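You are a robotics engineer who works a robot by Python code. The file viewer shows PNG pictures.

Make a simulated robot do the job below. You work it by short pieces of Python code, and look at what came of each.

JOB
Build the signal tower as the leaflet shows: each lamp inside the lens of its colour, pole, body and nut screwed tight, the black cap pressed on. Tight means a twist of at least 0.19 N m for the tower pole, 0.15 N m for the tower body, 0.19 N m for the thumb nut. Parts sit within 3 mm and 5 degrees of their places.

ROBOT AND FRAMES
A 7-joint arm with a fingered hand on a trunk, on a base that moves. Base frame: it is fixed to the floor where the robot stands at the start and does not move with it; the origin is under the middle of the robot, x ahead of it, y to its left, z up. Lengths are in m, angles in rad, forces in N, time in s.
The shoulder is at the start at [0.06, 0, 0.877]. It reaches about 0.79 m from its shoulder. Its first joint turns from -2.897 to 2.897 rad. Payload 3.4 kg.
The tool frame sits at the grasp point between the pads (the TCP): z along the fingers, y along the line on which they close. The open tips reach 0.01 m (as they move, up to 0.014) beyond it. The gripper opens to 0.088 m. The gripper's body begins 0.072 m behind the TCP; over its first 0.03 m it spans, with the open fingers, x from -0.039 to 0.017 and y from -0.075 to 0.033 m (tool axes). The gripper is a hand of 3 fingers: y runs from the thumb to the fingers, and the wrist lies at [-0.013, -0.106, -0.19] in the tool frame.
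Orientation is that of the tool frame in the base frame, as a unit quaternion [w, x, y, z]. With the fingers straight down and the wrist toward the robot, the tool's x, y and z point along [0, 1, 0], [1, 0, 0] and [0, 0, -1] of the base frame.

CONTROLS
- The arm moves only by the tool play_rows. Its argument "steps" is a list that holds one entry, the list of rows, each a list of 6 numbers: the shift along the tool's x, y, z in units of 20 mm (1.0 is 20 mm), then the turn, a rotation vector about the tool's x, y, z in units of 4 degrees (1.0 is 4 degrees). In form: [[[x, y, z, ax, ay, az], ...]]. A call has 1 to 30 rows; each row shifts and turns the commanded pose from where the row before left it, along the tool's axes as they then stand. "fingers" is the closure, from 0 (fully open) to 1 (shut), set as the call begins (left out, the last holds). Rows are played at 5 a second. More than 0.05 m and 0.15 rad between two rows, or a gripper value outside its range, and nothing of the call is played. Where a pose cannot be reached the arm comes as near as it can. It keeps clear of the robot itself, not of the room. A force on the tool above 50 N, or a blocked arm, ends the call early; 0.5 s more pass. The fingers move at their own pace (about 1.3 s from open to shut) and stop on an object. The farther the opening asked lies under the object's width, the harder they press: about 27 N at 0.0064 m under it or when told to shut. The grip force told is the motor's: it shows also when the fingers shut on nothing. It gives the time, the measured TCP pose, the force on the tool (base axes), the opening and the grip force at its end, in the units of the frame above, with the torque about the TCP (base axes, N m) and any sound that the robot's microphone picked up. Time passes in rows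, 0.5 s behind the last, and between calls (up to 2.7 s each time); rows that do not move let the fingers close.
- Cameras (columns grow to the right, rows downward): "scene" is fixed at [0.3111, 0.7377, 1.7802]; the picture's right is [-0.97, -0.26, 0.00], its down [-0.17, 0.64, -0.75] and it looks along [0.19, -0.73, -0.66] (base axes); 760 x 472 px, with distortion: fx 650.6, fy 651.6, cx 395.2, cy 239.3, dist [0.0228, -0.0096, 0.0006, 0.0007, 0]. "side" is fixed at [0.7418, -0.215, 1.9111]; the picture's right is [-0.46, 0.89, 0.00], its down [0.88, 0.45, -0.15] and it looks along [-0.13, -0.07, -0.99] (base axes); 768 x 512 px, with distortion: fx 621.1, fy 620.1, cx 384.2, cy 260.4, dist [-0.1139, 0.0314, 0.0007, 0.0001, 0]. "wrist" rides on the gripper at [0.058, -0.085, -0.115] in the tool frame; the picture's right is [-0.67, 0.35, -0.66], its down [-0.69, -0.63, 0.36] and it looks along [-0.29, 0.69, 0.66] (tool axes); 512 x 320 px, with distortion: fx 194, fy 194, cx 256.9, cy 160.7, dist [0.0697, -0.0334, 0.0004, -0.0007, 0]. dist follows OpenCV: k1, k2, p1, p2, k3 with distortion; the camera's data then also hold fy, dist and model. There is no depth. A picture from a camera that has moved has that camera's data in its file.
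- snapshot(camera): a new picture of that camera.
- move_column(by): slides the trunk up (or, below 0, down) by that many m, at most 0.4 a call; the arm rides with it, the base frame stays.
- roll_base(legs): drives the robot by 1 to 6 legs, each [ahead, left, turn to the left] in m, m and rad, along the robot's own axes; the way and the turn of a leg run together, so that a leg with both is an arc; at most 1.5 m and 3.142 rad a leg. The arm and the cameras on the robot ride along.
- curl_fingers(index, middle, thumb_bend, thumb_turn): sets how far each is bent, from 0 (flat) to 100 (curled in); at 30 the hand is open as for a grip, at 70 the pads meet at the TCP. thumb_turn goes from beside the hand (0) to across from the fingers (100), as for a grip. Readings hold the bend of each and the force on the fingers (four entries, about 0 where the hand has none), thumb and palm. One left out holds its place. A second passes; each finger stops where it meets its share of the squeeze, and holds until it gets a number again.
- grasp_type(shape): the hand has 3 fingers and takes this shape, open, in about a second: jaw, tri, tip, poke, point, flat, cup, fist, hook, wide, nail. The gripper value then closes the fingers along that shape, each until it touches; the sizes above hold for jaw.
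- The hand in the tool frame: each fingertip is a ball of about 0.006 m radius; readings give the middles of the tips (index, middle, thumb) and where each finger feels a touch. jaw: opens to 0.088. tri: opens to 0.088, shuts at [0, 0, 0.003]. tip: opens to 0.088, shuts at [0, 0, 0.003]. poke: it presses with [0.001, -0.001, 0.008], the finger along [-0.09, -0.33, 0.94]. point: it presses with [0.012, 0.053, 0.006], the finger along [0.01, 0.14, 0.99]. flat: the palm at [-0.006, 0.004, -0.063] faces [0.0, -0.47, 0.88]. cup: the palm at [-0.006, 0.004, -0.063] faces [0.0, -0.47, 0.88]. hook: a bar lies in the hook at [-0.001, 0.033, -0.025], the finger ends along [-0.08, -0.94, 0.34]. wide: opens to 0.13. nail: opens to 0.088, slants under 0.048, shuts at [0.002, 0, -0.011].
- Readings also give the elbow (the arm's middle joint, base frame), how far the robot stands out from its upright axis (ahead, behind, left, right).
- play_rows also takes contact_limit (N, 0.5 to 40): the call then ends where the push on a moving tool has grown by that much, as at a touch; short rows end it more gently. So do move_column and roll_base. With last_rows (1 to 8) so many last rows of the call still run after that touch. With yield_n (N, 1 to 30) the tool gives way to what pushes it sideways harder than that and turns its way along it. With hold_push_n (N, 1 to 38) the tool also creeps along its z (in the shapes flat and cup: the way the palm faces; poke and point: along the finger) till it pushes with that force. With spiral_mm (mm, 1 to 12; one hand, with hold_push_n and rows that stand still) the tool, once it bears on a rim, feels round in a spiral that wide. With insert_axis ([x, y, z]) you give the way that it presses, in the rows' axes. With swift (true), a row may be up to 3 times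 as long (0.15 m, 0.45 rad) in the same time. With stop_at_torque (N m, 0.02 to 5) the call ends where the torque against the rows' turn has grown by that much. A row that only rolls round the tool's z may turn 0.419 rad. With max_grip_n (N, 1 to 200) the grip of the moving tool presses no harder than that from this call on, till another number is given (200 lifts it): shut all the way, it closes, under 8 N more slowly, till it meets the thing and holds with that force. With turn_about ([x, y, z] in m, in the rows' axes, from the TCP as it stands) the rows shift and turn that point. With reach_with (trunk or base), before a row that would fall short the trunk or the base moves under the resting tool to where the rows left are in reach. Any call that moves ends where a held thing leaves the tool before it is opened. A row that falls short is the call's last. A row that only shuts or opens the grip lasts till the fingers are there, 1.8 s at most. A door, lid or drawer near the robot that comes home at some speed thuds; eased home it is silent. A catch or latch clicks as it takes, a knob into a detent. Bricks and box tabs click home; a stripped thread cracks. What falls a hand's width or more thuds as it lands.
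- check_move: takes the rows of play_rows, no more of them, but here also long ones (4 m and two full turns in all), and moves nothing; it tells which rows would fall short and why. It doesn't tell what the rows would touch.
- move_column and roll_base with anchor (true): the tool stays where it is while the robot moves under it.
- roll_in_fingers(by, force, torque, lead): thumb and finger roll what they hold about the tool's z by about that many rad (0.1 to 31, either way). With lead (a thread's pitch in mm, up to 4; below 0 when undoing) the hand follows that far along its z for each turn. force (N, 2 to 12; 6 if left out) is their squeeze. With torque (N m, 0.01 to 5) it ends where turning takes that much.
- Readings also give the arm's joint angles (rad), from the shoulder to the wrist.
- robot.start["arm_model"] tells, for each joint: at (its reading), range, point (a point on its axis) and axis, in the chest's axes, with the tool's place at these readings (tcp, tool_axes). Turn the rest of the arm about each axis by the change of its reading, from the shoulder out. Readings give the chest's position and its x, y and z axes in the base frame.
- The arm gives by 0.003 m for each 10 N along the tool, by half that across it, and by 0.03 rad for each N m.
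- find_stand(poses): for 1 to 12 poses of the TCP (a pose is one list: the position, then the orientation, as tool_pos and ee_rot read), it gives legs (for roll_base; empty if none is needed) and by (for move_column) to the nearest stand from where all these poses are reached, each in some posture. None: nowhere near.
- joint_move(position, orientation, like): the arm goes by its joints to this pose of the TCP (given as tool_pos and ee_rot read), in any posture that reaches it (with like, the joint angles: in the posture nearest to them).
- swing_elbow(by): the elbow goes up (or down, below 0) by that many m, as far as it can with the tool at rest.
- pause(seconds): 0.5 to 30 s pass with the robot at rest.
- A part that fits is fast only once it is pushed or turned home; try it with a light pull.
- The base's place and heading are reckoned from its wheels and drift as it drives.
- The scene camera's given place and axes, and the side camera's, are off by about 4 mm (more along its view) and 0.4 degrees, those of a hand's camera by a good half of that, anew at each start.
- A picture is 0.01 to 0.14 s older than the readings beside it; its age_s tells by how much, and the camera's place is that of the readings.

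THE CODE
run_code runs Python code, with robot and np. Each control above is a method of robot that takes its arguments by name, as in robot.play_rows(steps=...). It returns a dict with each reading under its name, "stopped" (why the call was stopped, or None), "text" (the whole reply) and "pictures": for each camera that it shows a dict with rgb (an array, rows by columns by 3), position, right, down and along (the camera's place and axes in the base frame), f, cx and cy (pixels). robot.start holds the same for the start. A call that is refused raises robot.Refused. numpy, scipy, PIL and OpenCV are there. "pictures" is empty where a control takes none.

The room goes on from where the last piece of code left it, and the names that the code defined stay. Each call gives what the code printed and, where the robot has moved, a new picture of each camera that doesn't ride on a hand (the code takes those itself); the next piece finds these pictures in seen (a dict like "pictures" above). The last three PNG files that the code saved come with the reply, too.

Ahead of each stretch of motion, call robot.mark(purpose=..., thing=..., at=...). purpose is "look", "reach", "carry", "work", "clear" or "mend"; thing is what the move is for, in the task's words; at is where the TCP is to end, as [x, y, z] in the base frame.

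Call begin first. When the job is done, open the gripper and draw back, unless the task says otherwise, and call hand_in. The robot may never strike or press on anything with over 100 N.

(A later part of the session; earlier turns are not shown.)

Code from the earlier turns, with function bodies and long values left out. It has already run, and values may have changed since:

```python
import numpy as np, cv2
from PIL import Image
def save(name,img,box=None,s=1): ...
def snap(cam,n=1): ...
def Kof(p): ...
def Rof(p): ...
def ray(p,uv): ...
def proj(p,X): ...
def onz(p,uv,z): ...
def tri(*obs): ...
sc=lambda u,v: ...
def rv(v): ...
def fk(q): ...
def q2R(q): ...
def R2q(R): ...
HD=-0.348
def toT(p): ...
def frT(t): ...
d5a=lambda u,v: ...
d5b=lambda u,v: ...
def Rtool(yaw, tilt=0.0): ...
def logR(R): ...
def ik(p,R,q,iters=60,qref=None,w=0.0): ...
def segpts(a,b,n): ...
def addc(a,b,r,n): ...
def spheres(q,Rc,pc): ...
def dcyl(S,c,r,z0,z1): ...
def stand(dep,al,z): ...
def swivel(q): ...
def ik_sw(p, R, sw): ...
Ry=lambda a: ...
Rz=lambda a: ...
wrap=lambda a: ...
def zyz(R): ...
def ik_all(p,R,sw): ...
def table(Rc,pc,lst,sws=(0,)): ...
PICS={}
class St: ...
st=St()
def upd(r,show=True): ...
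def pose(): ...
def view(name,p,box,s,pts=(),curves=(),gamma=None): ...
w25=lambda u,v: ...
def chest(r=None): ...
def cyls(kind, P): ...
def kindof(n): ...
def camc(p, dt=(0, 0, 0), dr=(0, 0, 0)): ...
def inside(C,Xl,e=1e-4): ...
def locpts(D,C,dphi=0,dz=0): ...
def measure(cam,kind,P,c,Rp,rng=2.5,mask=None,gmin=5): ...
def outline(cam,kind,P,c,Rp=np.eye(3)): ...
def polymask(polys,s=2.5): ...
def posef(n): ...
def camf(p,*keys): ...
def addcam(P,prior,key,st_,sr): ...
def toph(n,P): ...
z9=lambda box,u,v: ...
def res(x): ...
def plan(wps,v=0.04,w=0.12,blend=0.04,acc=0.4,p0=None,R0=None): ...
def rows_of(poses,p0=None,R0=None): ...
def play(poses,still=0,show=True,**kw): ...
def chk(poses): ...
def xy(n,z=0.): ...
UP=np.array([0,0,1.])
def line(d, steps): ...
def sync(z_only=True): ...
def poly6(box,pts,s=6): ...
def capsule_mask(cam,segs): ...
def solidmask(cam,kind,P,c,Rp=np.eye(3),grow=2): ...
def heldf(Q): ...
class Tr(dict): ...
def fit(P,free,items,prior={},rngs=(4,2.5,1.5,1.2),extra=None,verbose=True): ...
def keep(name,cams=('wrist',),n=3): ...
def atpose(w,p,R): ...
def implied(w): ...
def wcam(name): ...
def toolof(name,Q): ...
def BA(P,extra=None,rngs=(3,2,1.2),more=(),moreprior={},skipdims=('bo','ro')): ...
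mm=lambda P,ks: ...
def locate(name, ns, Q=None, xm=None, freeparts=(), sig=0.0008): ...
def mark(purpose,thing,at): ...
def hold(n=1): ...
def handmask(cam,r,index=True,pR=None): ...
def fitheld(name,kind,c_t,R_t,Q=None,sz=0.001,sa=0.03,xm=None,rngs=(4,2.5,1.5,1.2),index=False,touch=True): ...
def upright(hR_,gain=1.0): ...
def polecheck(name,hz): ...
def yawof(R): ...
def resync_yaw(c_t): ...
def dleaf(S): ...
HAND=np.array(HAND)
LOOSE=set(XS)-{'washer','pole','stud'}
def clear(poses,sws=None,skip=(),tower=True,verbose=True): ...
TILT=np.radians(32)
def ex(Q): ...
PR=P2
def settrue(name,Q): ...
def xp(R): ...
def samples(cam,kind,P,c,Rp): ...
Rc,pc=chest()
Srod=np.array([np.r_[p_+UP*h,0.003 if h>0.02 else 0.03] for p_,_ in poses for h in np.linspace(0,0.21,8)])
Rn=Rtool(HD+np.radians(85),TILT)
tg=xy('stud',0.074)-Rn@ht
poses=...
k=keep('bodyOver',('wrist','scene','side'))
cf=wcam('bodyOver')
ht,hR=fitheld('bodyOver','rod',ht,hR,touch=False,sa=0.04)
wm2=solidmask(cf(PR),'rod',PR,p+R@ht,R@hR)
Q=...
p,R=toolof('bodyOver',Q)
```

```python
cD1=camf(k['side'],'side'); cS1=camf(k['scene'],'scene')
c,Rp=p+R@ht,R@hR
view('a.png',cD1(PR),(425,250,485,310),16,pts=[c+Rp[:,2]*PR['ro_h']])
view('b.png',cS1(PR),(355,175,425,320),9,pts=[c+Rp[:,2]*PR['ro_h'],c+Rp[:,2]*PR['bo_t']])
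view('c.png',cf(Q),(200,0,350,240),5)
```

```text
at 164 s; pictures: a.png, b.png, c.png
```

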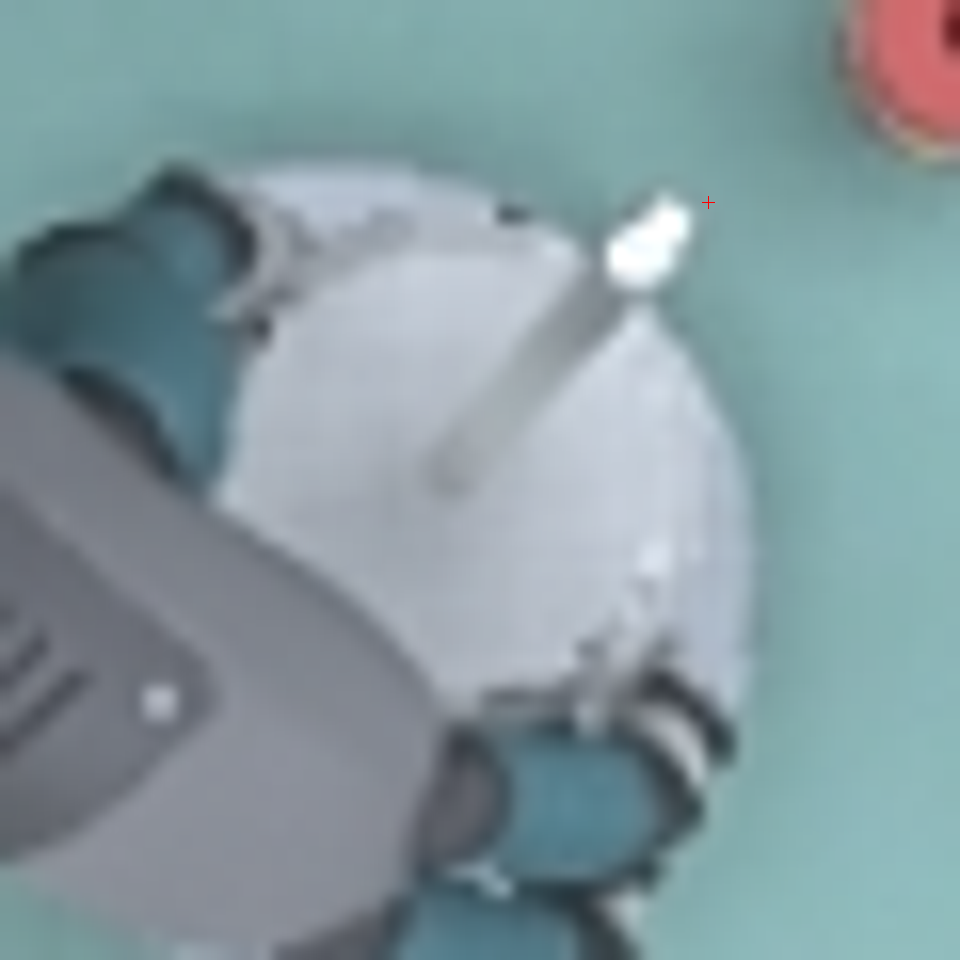

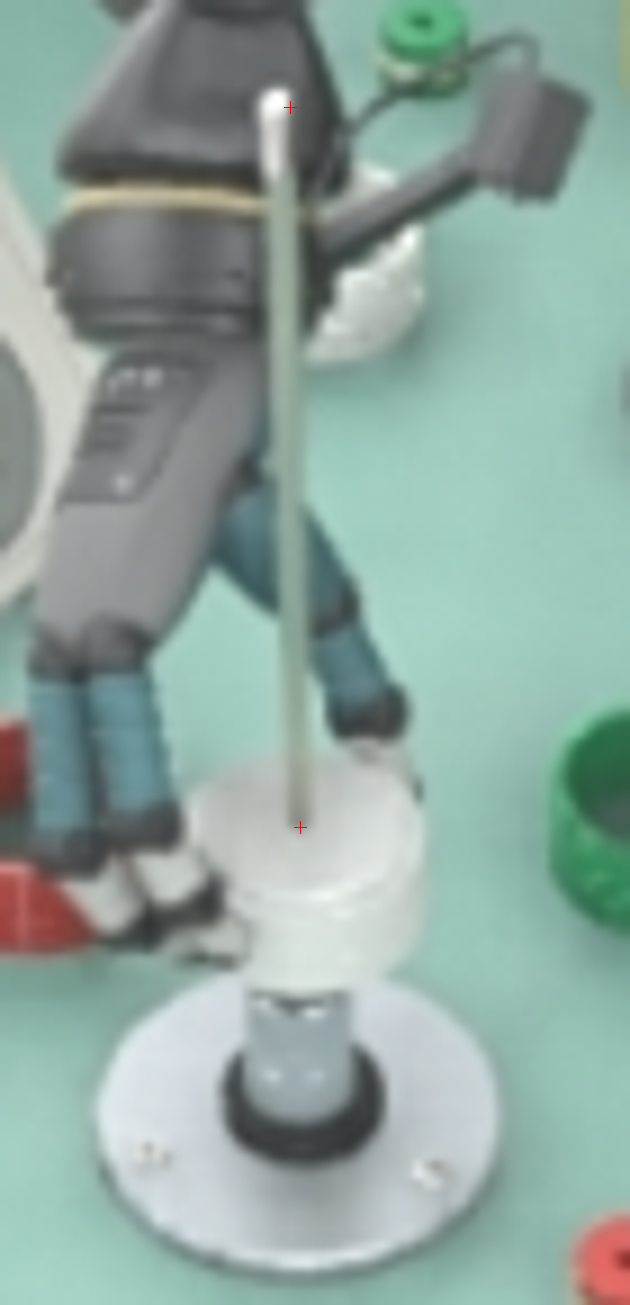

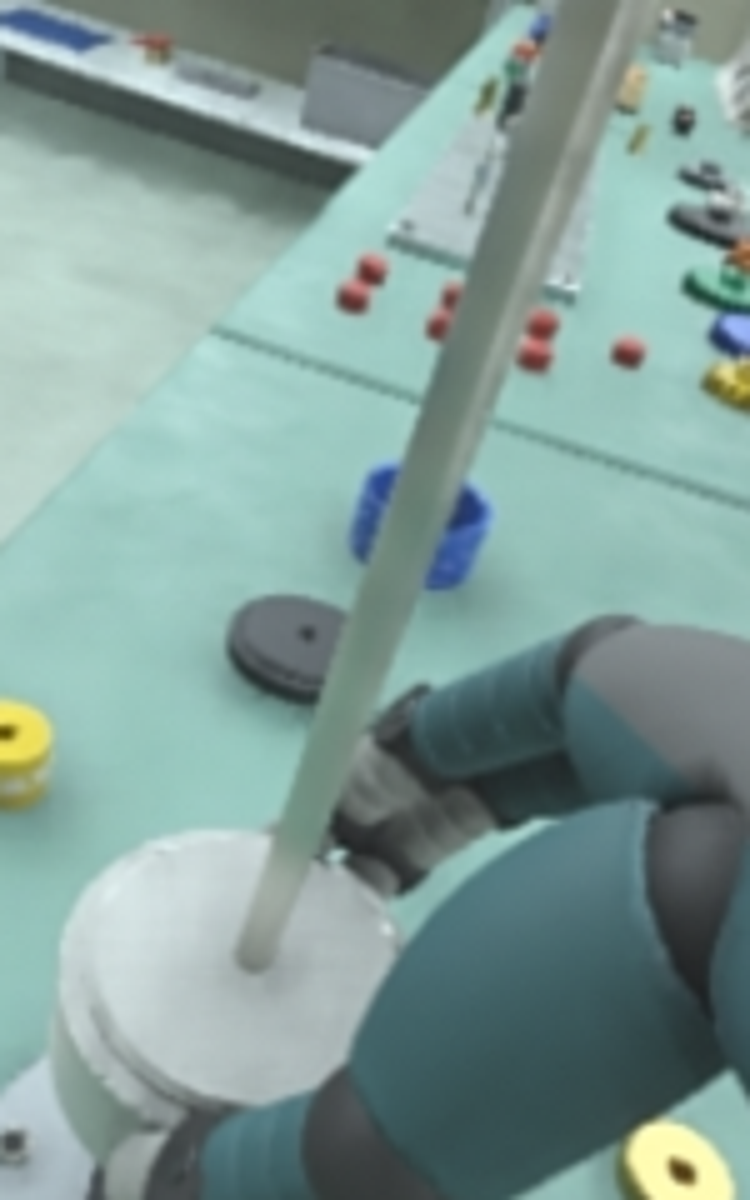

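```python
uD=(425+670/16-.5,250+222/16-.5); uS=(355+275/9-.5,175+101/9-.5)
T,e=tri((cD1(PR),uD),(cS1(PR),uS)); print(T,e,T-c)
Q2=dict(Q); ax=(T-c)/np.linalg.norm(T-c); Q2.update(h_x=c[0],h_y=c[1],h_z=c[2],h_a=-ax[1],h_b=ax[0])
def ext(Q):
    c_,R_=heldf(Q); t_=c_+R_[:,2]*Q['ro_h']; return np.r_[(proj(cD1(Q),t_)[0]-uD)/0.5,(proj(cS1(Q),t_)[0]-uS)/0.5]
Q2=fit(Q2,['h_x','h_y','h_z','h_a','h_b'],[(cf,'rod',heldf,handmask(cf(Q2),k['r'],False))],{'h_z':0.001},rngs=(2.5,1.5,1.2),extra=ext)
c,Rp=heldf(Q2); print('need',np.round((xy('stud')-c)*1e3,1),'tilt',Q2['h_a'],Q2['h_b'],fit.sd,ext(Q2))
ht,hR=R.T@(c-p),R.T@Rp; print(ht)
view('c.png',cf(Q),(200,0,350,240),5,curves=[outline(cf(Q),'rod',Q,c,Rp)])
```

```text
[ 0.5847 -0.1687  1.0785] [np.float64(0.00046883228588420956), np.float64(0.000468832285884157)] [ 0.0041 -0.002   0.223 ]
n [145] med px [0.26]
need [  1.8  -1.6 -73.7] tilt 0.01130281640821373 0.01907128095663016 {'h_x': 0.11, 'h_y': 0.38, 'h_z': 0.45, 'h_a': 3.5, 'h_b': 1.52} [-0.2755  0.2964  0.771  -0.2357]
[-0.0076 -0.0023  0.0147]
at 164 s; pictures: c.png
```

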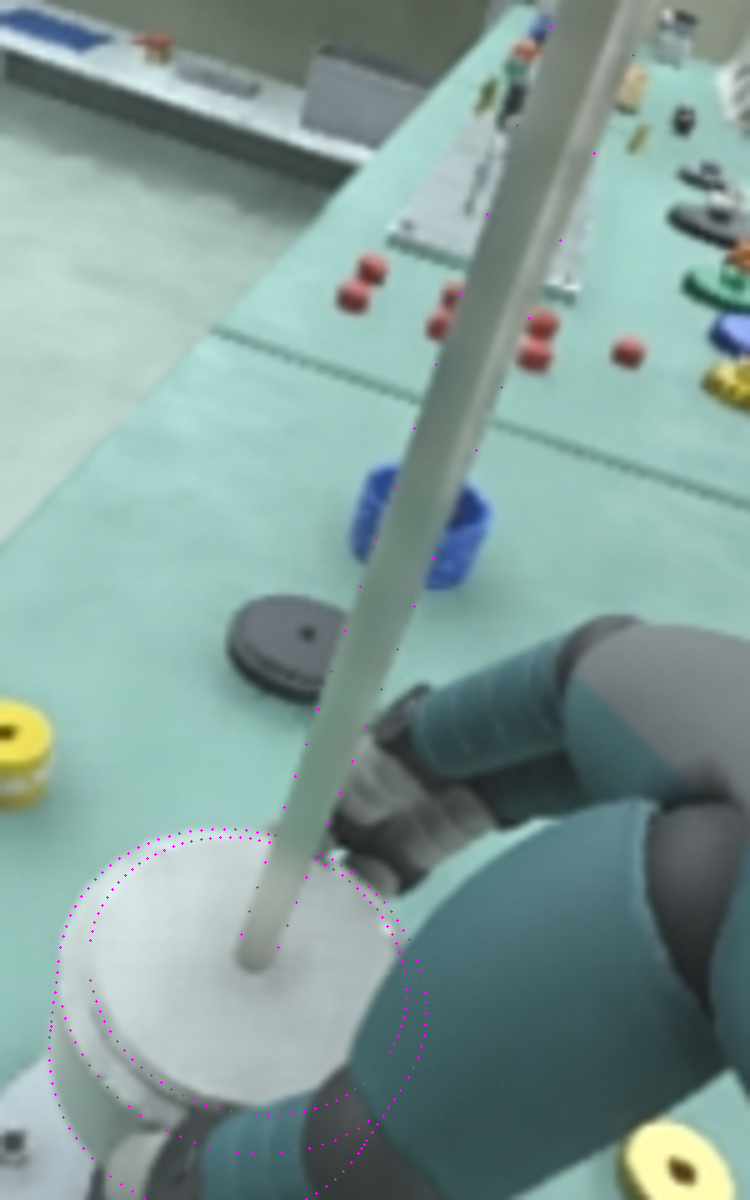

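```python
settrue('bodyOver',Q)
Rn=upright(hR); c0=np.r_[xy('stud')[:2],(st.cp+st.cR@ht)[2]]-Rn@ht
poses=[((st.cp+c0)/2-UP*0.002,rv(0.5*logR(Rn@st.cR.T))@st.cR)]+[(c0-UP*s_,Rn) for s_ in np.cumsum([0.006,0.004,0.002,0.0015,0.0015,0.0015,0.0015,0.0015,0.0015,0.0015,0.0015,0.0015])]
r=play(poses,contact_limit=3.5); sync()
def bodylook(name,parts=('stud','lampR','lampY','disc4','lensB','nut','lensR','lensG','lampB','disc3'),held=True):
    global ht,hR,Q,p,R,cf,k
    k=keep(name); cf=wcam(name); p,R=toolof(name,PR)
    ht,hR=fitheld(name,'rod',ht,hR,touch=False,sa=0.01,rngs=(2.5,1.5,1.2)); wm2=solidmask(cf(PR),'rod',PR,p+R@ht,R@hR)
    Q=locate(name,parts,xm=wm2|solidmask(cf(PR),'washer',PR,xy('stud',0.008))|solidmask(cf(PR),'pole',PR,xy('stud',0.015))); p,R=toolof(name,Q)
    print('true-cmd',np.round((p-st.cp)*1e3,1),'body base rel. stud',np.round(((p+R@ht)-xy('stud'))*1e3,1),'axis',np.round(R@hR[:,2]*1e3))
    view('a.png',cf(Q),(0,0,512,320),3,curves=[outline(cf(Q),'rod',Q,p+R@ht,R@hR)]+[outline(cf(Q),kindof(n),Q,xy(n)) for n in parts])
bodylook('bodyOn',('stud','lampR','lampY','nut','lensR'))
```

```text
true-cmd [-1.2  1.9 -0. ] [ 1.8 -5.9 -7.3]
stopped: stopped in row 8: the force on the tool changed by as much as was asked; the commanded pose now lies on the row's line, as far along as the tool got
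time_s 165.6; tool_pos [0.5852, -0.1649, 0.857]; ee_rot [-0.26, 0.211, 0.94, 0.057]; contact_force [-0.8, 1.3, -1.2]; moment [0.05, 0.0, -0.03]; grip_width 0.0467; grip_force 19.9; finger forces [13.4, 6.4, 0.1, 0.0, 19.2, 0.0]; fingertips [[0.0066, 0.0286, 0.0033], [-0.0088, 0.028, 0.0033], [0.0001, -0.033, 0.0029]]; joint angles [0.506, 1.532, 1.482, 1.55, -0.764, 1.134, -0.475]; elbow [0.3775, -0.4789, 1.043]
  * touch : [[0.0058, 0.0245, 0.0031], [-0.0086, 0.0242, 0.0044], [0.0012, -0.0299, 0.003]]
  * joints allow a turn about the tool's z of : [2.967, -1.047]
  * stopped in row 8 : the force on the tool changed by as much as was asked; the commanded pose now lies on the row's line, as far along as the tool got
rows 13 meas-cmd mm [ 1.4  1.5 10.8] mrad [-1.1  8.6  1.6]
n [143] med px [0.22]
held in tool mm [-7.4 -1.9 15.2] tilt mrad 3 -2 {'h_x': 0.11, 'h_y': 0.41, 'h_z': 0.48, 'h_a': 6.4, 'h_b': 2.31}
n [50, 76, 70, 45, 132] med px [0.47, 0.18, 0.13, 0.17, 0.23]
true-cmd [ 0.4 -0.1  0.6] body base rel. stud [ 0.1  0.4 59.3] axis [  -0.   -4. 1000.]
at 166 s; pictures: scene, side, a.png
```

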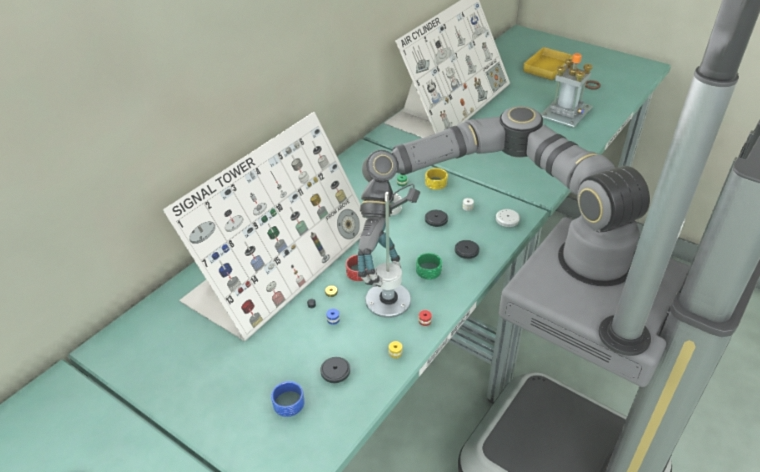

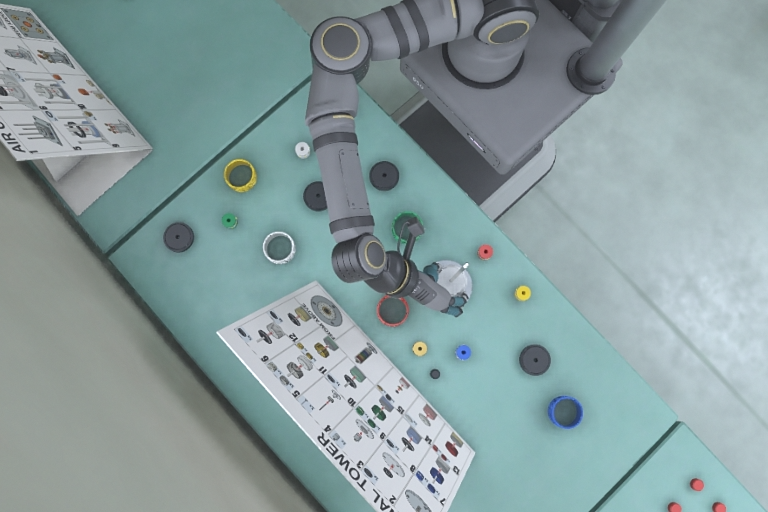

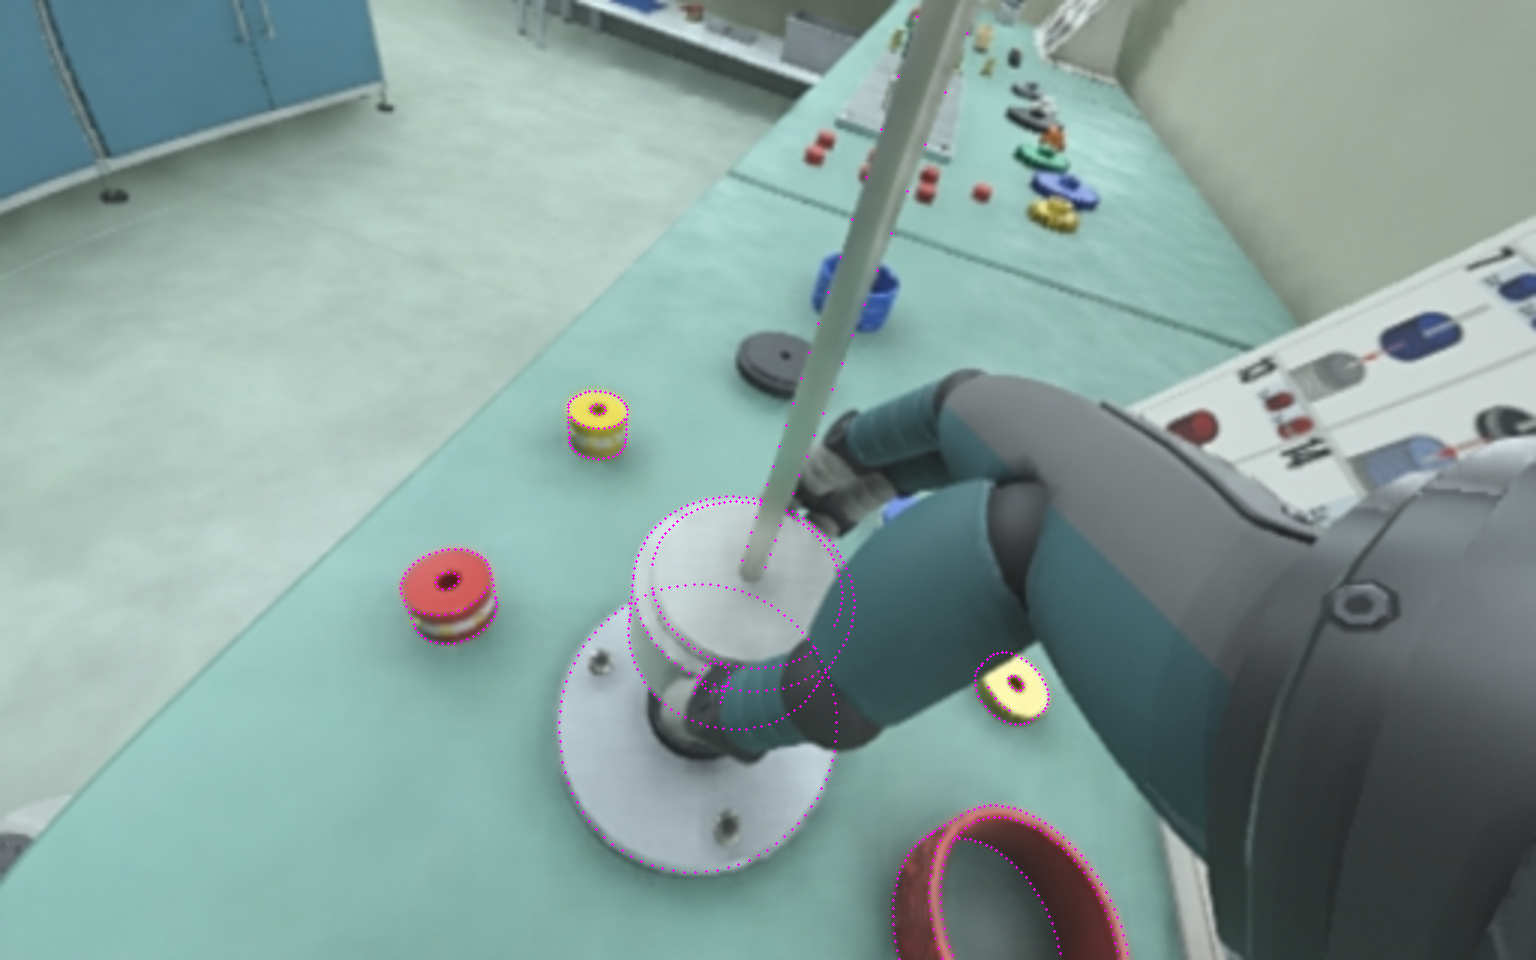

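```python
settrue('bodyOn',Q)
def down_axis(): return [float(v) for v in st.cR.T@(-UP)]
mark('work','tower body',st.cp-UP*0.003)
p0=pose()[0]
r=upd(robot.play_rows(steps=[[[0]*6]*3],hold_push_n=6,spiral_mm=2.5,insert_axis=down_axis())); print(r['text'].split('\n')[-1]); print((pose()[0]-p0)*1e3)
sync(False)
bodylook('bodyOn2',('stud','lampR','lampY','nut','lensR'))
```

```text
true-cmd [ 0.4 -0.1  0.6] [-0.5  9.   1. ]
stopped: None
time_s 182.6; tool_pos [0.5859, -0.1662, 0.8553]; ee_rot [-0.26, 0.21, 0.941, 0.059]; contact_force [-0.7, 1.6, 6.0]; moment [0.03, -0.01, 0.04]; grip_width 0.0447; grip_force 20.1; finger forces [13.8, 6.8, 0.0, 0.0, 19.3, 0.0]; fingertips [[0.0056, 0.0271, 0.0031], [-0.0092, 0.0272, 0.0031], [0.0009, -0.0344, 0.0011]]; joint angles [0.501, 1.506, 1.452, 1.546, -0.723, 1.112, -0.501]; elbow [0.3783, -0.4764, 1.0476]
  * mean force : [-0.68, 0.78, 3.27]
  * touch : [[0.0051, 0.0247, 0.0038], [-0.0069, 0.0249, 0.0044], [0.0006, -0.0308, 0.0032]]
  * joints allow a turn about the tool's z of : [2.967, -1.222]
  * the tool went since the first touch : [0.0002, 0.0005, -0.0006]
chest axes: [[0.9366, -0.3504, 0.0004], [0.3504, 0.9366, -0.0005], [-0.0002, 0.0006, 1.0]]
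[ 0.7 -1.3 -1.7]
n [137] med px [0.21]
held in tool mm [-6.8 -2.1 14.8] tilt mrad 13 -4 {'h_x': 0.11, 'h_y': 0.4, 'h_z': 0.46, 'h_a': 6.36, 'h_b': 2.3}
n [50, 79, 70, 44, 130] med px [0.39, 0.19, 0.13, 0.18, 0.25]
true-cmd [-1.1  0.1  1.2] body base rel. stud [ 0.2  0.9 58.8] axis [  -3.  -14. 1000.]
at 183 s; pictures: scene, side, a.png
```

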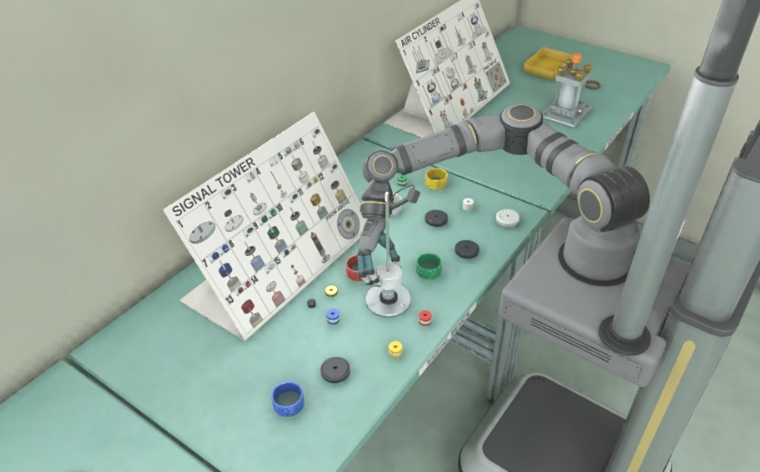

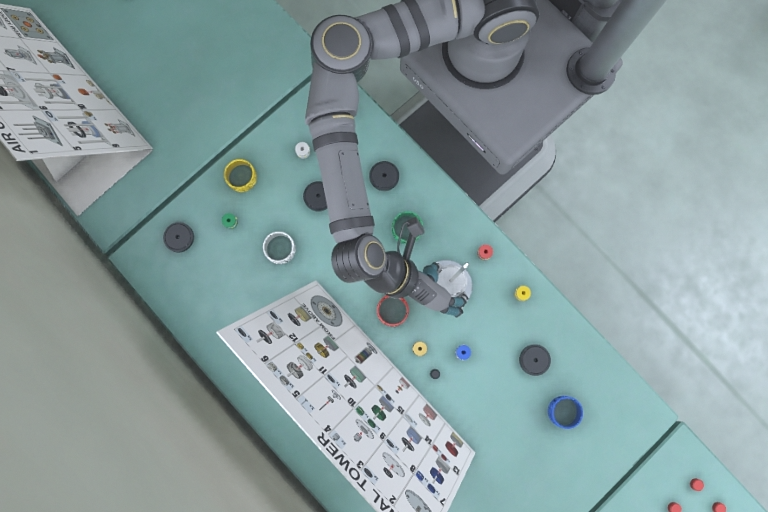

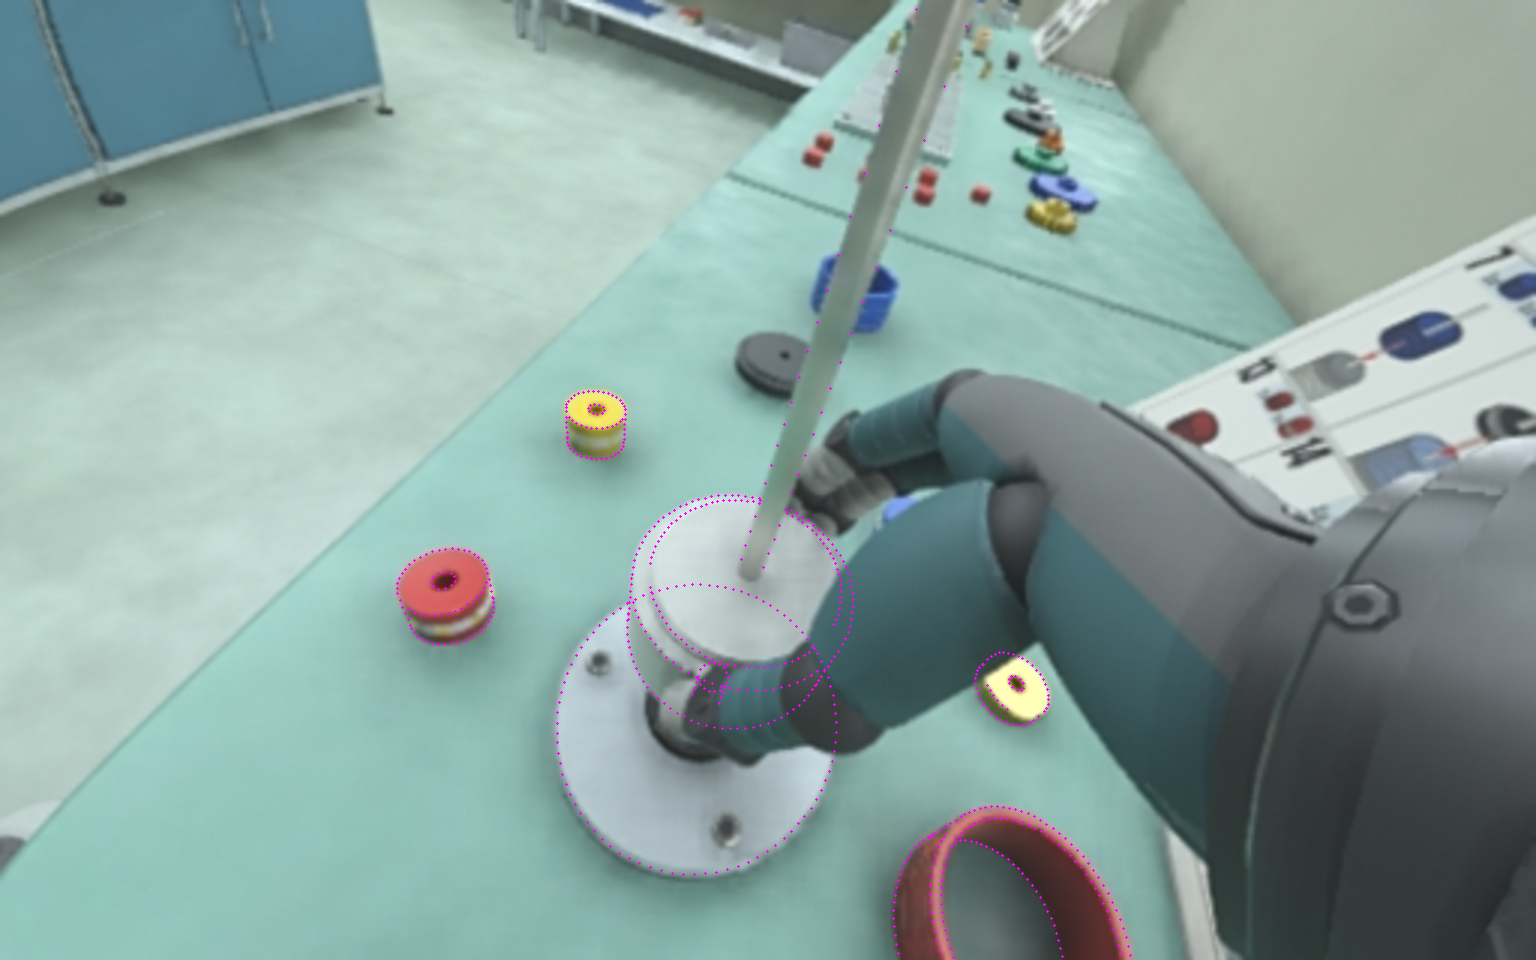

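```python
k=keep('bodyOn2',('wrist','scene','side'),n=6); cD1=camf(k['side'],'side'); cS1=camf(k['scene'],'scene')
c,Rp=p+R@ht,R@hR
cur=lambda cam:[outline(cam,'rod',Q,c,Rp),outline(cam,'pole',Q,xy('stud',0.0153)),outline(cam,'stud',Q,xy('stud'))]
a=view(None,cD1(PR),(415,250,485,320),11,curves=cur(cD1(PR))); b=view(None,cD1(PR),(415,250,485,320),11)
def hcat(name,*ims):
    W=sum(i.width for i in ims); Hh=max(i.height for i in ims); o=Image.new('RGB',(W,Hh)); x=0
    for i in ims: o.paste(i,(x,0)); x+=i.width
    o.save(name)
hcat('a.png',a,b)
hcat('b.png',view(None,cS1(PR),(360,250,416,320),14,curves=cur(cS1(PR))),view(None,cS1(PR),(360,250,416,320),14))
hcat('c.png',view(None,cf(Q),(180,155,290,295),7,curves=cur(cf(Q))),view(None,cf(Q),(180,155,290,295),7))
```

```text
at 183 s; pictures: a.png, b.png, c.png
```

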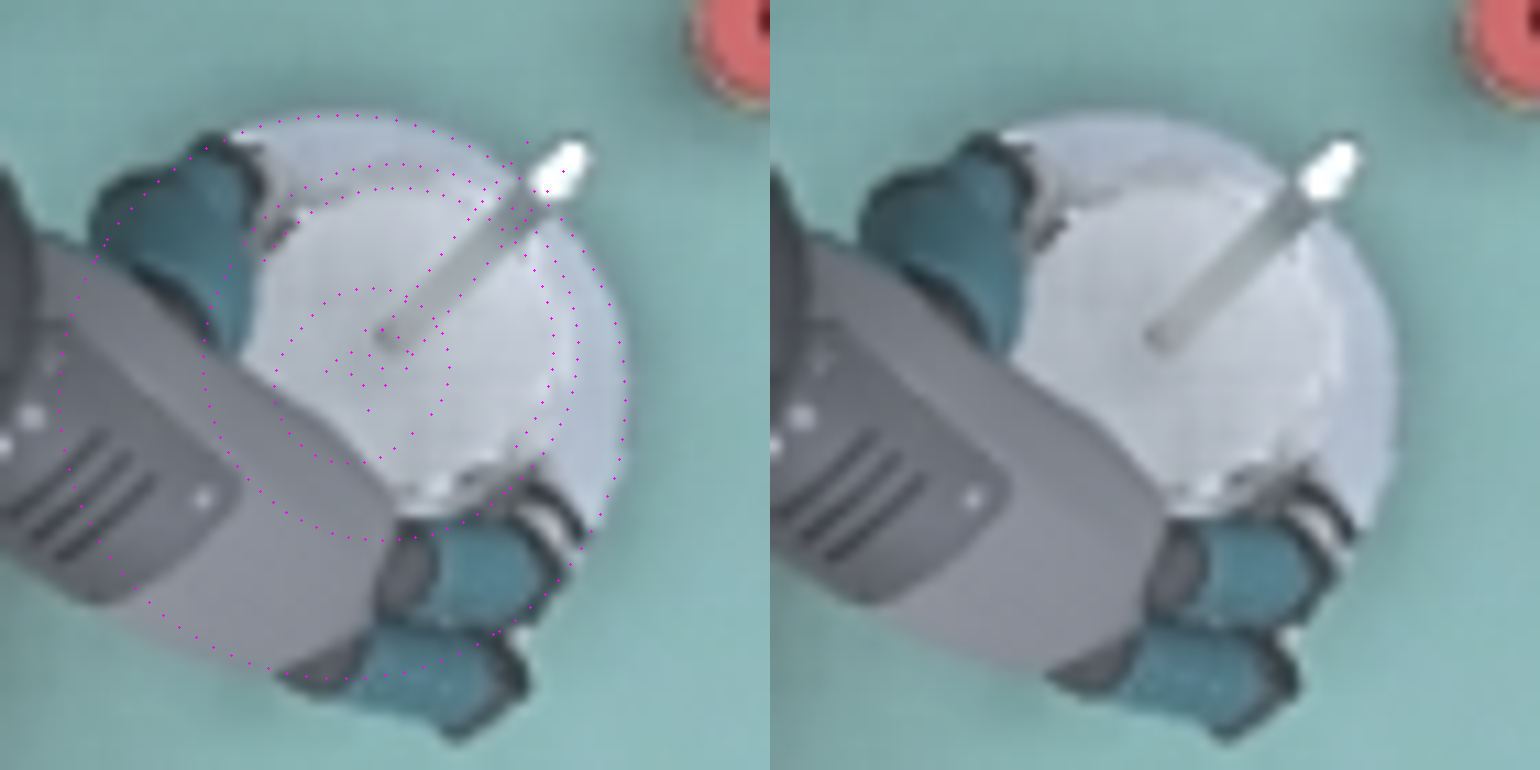

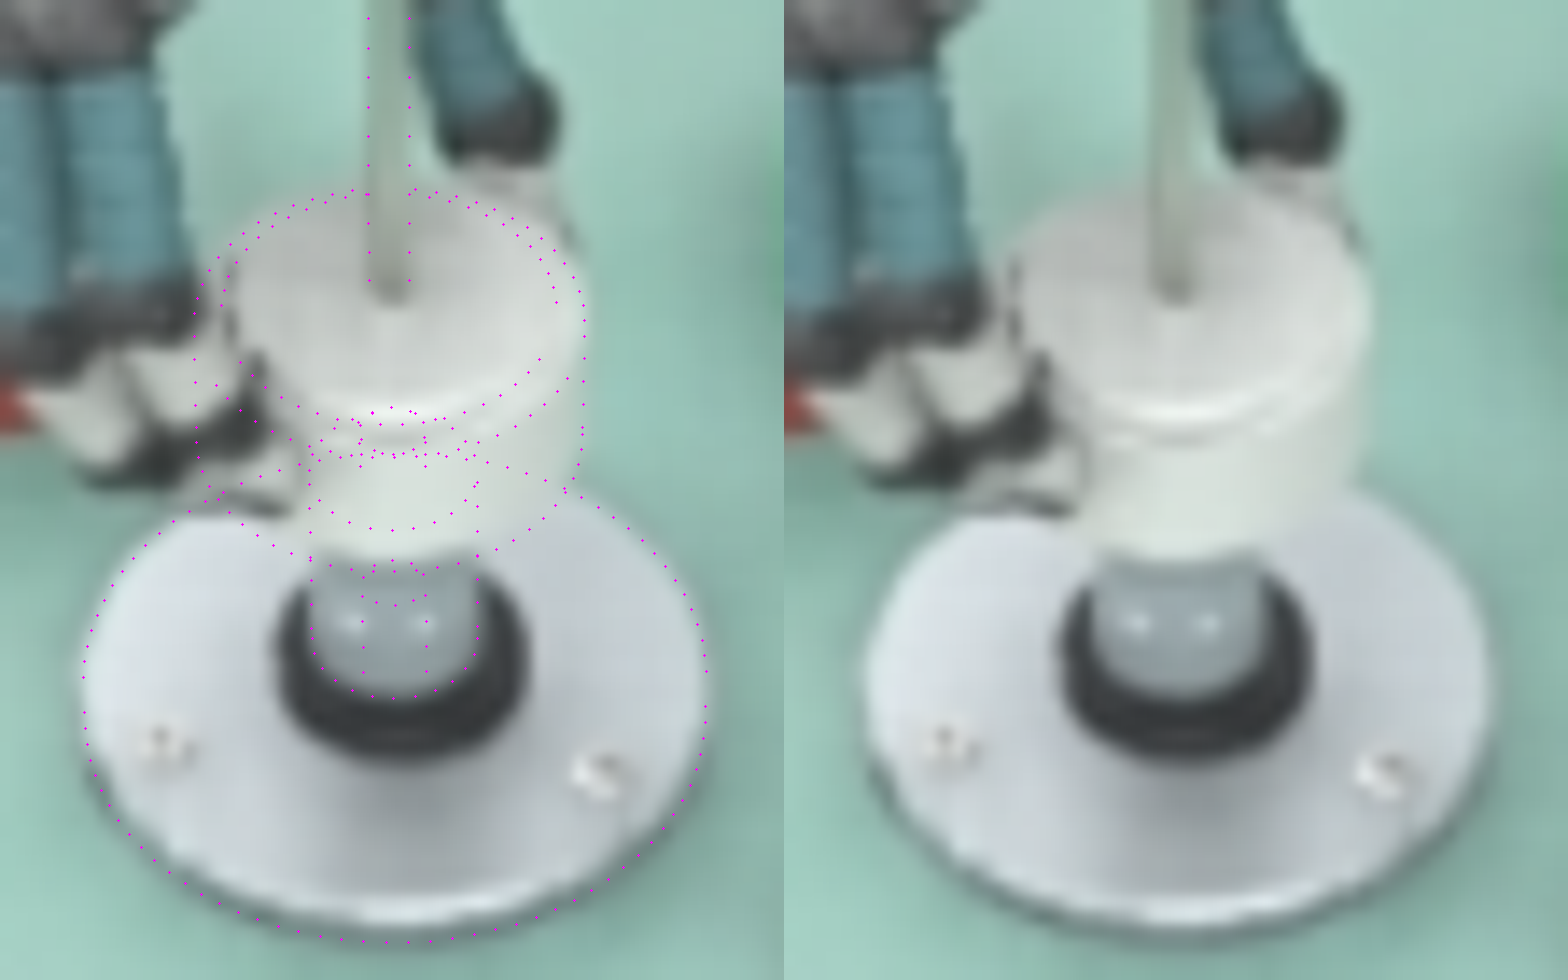

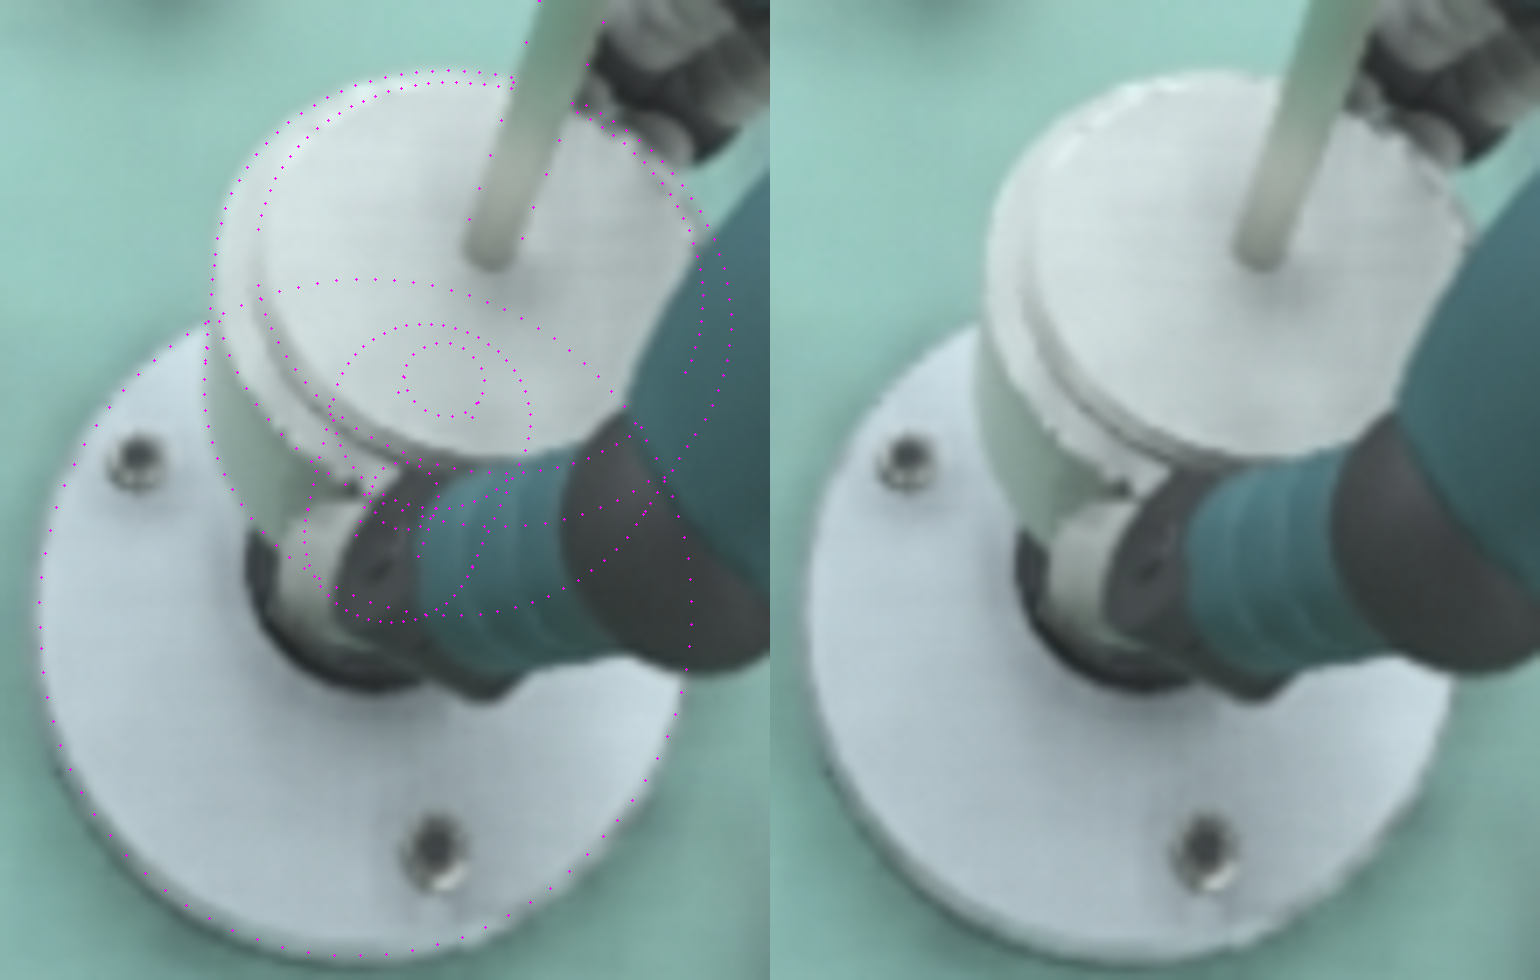

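```python
def pmask(shape,box,s,polys,inv=False):
    m=np.zeros(shape[:2],np.uint8)
    for pl in polys: cv2.fillPoly(m,[np.round(np.array(pl)/s+box[:2]-0.5).astype(np.int32)],1)
    return (m==0) if inv else (m>0)
mD=pmask(k['side']['rgb'].shape,np.array([415,250]),11,[[(0,100),(230,110),(320,220),(275,350),(420,480),(560,440),(640,540),(560,770),(0,770)]])
mS=pmask(k['scene']['rgb'].shape,np.array([360,250]),14,[[(0,0),(230,0),(240,330),(320,470),(300,545),(0,545)],[(400,0),(600,0),(600,270),(450,200)]])
def fit3(Q,c,Rp,use=(0,1,2),freeplate=False):
    Q2=dict(Q); Q2.update(h_x=c[0],h_y=c[1],h_z=c[2],h_a=-Rp[1,2],h_b=Rp[0,2])
    its=[(cf,'rod',heldf,handmask(cf(Q2),k['r'],False)),(cD1,'rod',heldf,mD),(cS1,'rod',heldf,mS)]
    Q2=fit(Q2,['h_x','h_y','h_z','h_a','h_b'],[its[i] for i in use],{'h_z':0.0015,'h_a':0.02,'h_b':0.02},rngs=(2.5,1.8,1.5))
    print(use,np.round((heldf(Q2)[0]-xy('stud'))*1e3,1),'axis',np.round(heldf(Q2)[1][:,2]*1e3),fit.sd); return Q2
for use in [(0,),(1,2),(0,1),(0,2),(0,1,2)]: Q2=fit3(Q,c,Rp,use)
c2,Rp2=heldf(Q2)
cur=lambda cam:[outline(cam,'rod',Q,c2,Rp2)]
hcat('a.png',view(None,cD1(PR),(425,255,480,305),14,curves=cur(cD1(PR)),gamma=2.5),view(None,cD1(PR),(425,255,480,305),14,gamma=2.5))
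hcat('b.png',view(None,cS1(PR),(368,250,408,305),18,curves=cur(cS1(PR)),gamma=2.5),view(None,cS1(PR),(368,250,408,305),18,gamma=2.5))
# where is the pole itself, in the pictures taken before the body came?
for nm in ['poleTurn1','poleTurn3','poleTurn2']:
    cfp=wcam(nm); Q3=locate(nm,['stud','lampB','cap','nut','lensR'],xm=solidmask(cfp(PR),'pole',PR,xy('stud',0.016),grow=5)|solidmask(cfp(PR),'washer',PR,xy('stud',0.008)))
    Q3.update(h_x=PR['stud_x'],h_y=PR['stud_y'],h_z=PR['zt']+(0.0195 if nm=='poleTurn1' else 0.0155),h_a=0,h_b=0)
    Q3=fit(Q3,['h_x','h_y','h_z'],[(cfp,'pole',heldf,handmask(cfp(Q3),PICS[nm]['r'],False))],{'h_z':0.002},rngs=(1.5,1.0)); print(nm,np.round((heldf(Q3)[0]-xy('stud'))*1e3,1),fit.sd)
```

```text
n [143] med px [0.22]
(0,) [ 0.2  0.8 58.9] axis [  -5.  -19. 1000.] {'h_x': 0.11, 'h_y': 0.45, 'h_z': 0.5, 'h_a': 7.32, 'h_b': 2.44}
n [76, 136] med px [0.32, 0.21]
(1, 2) [ 0.5 -0.1 59.9] axis [  -3.    3. 1000.] {'h_x': 0.28, 'h_y': 0.38, 'h_z': 0.47, 'h_a': 3.57, 'h_b': 2.58}
n [144, 74] med px [0.21, 0.29]
(0, 1) [ 0.2  0.5 59.1] axis [   0.   -3. 1000.] {'h_x': 0.1, 'h_y': 0.3, 'h_z': 0.36, 'h_a': 2.9, 'h_b': 1.32}
n [146, 140] med px [0.28, 0.21]
(0, 2) [ 0.2  0.1 59.6] axis [  -1.   -1. 1000.] {'h_x': 0.1, 'h_y': 0.24, 'h_z': 0.27, 'h_a': 3.49, 'h_b': 1.22}
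n [146, 76, 141] med px [0.25, 0.26, 0.22]
(0, 1, 2) [ 0.2  0.1 59.6] axis [  -0.    1. 1000.] {'h_x': 0.09, 'h_y': 0.21, 'h_z': 0.24, 'h_a': 2.34, 'h_b': 1.15}
n [65, 91, 41, 66, 16] med px [0.22, 0.16, 0.12, 0.26, 0.44]
n [106] med px [0.18]
poleTurn1 [-0.1  0.2 19.1] {'h_x': 0.44, 'h_y': 0.32, 'h_z': 0.64}
n [65, 99, 44, 68, 123] med px [0.25, 0.16, 0.13, 0.18, 0.16]
n [96] med px [0.18]
poleTurn3 [-0.8  1.4 17.2] {'h_x': 0.23, 'h_y': 0.45, 'h_z': 0.63}
n [54, 0, 0, 0, 143] med px [0.19, None, None, None, 0.23]
n [130] med px [0.17]
poleTurn2 [ 0.4 -0.4 16.1] {'h_x': 0.35, 'h_y': 0.16, 'h_z': 0.48}
at 183 s; pictures: a.png, b.png
```

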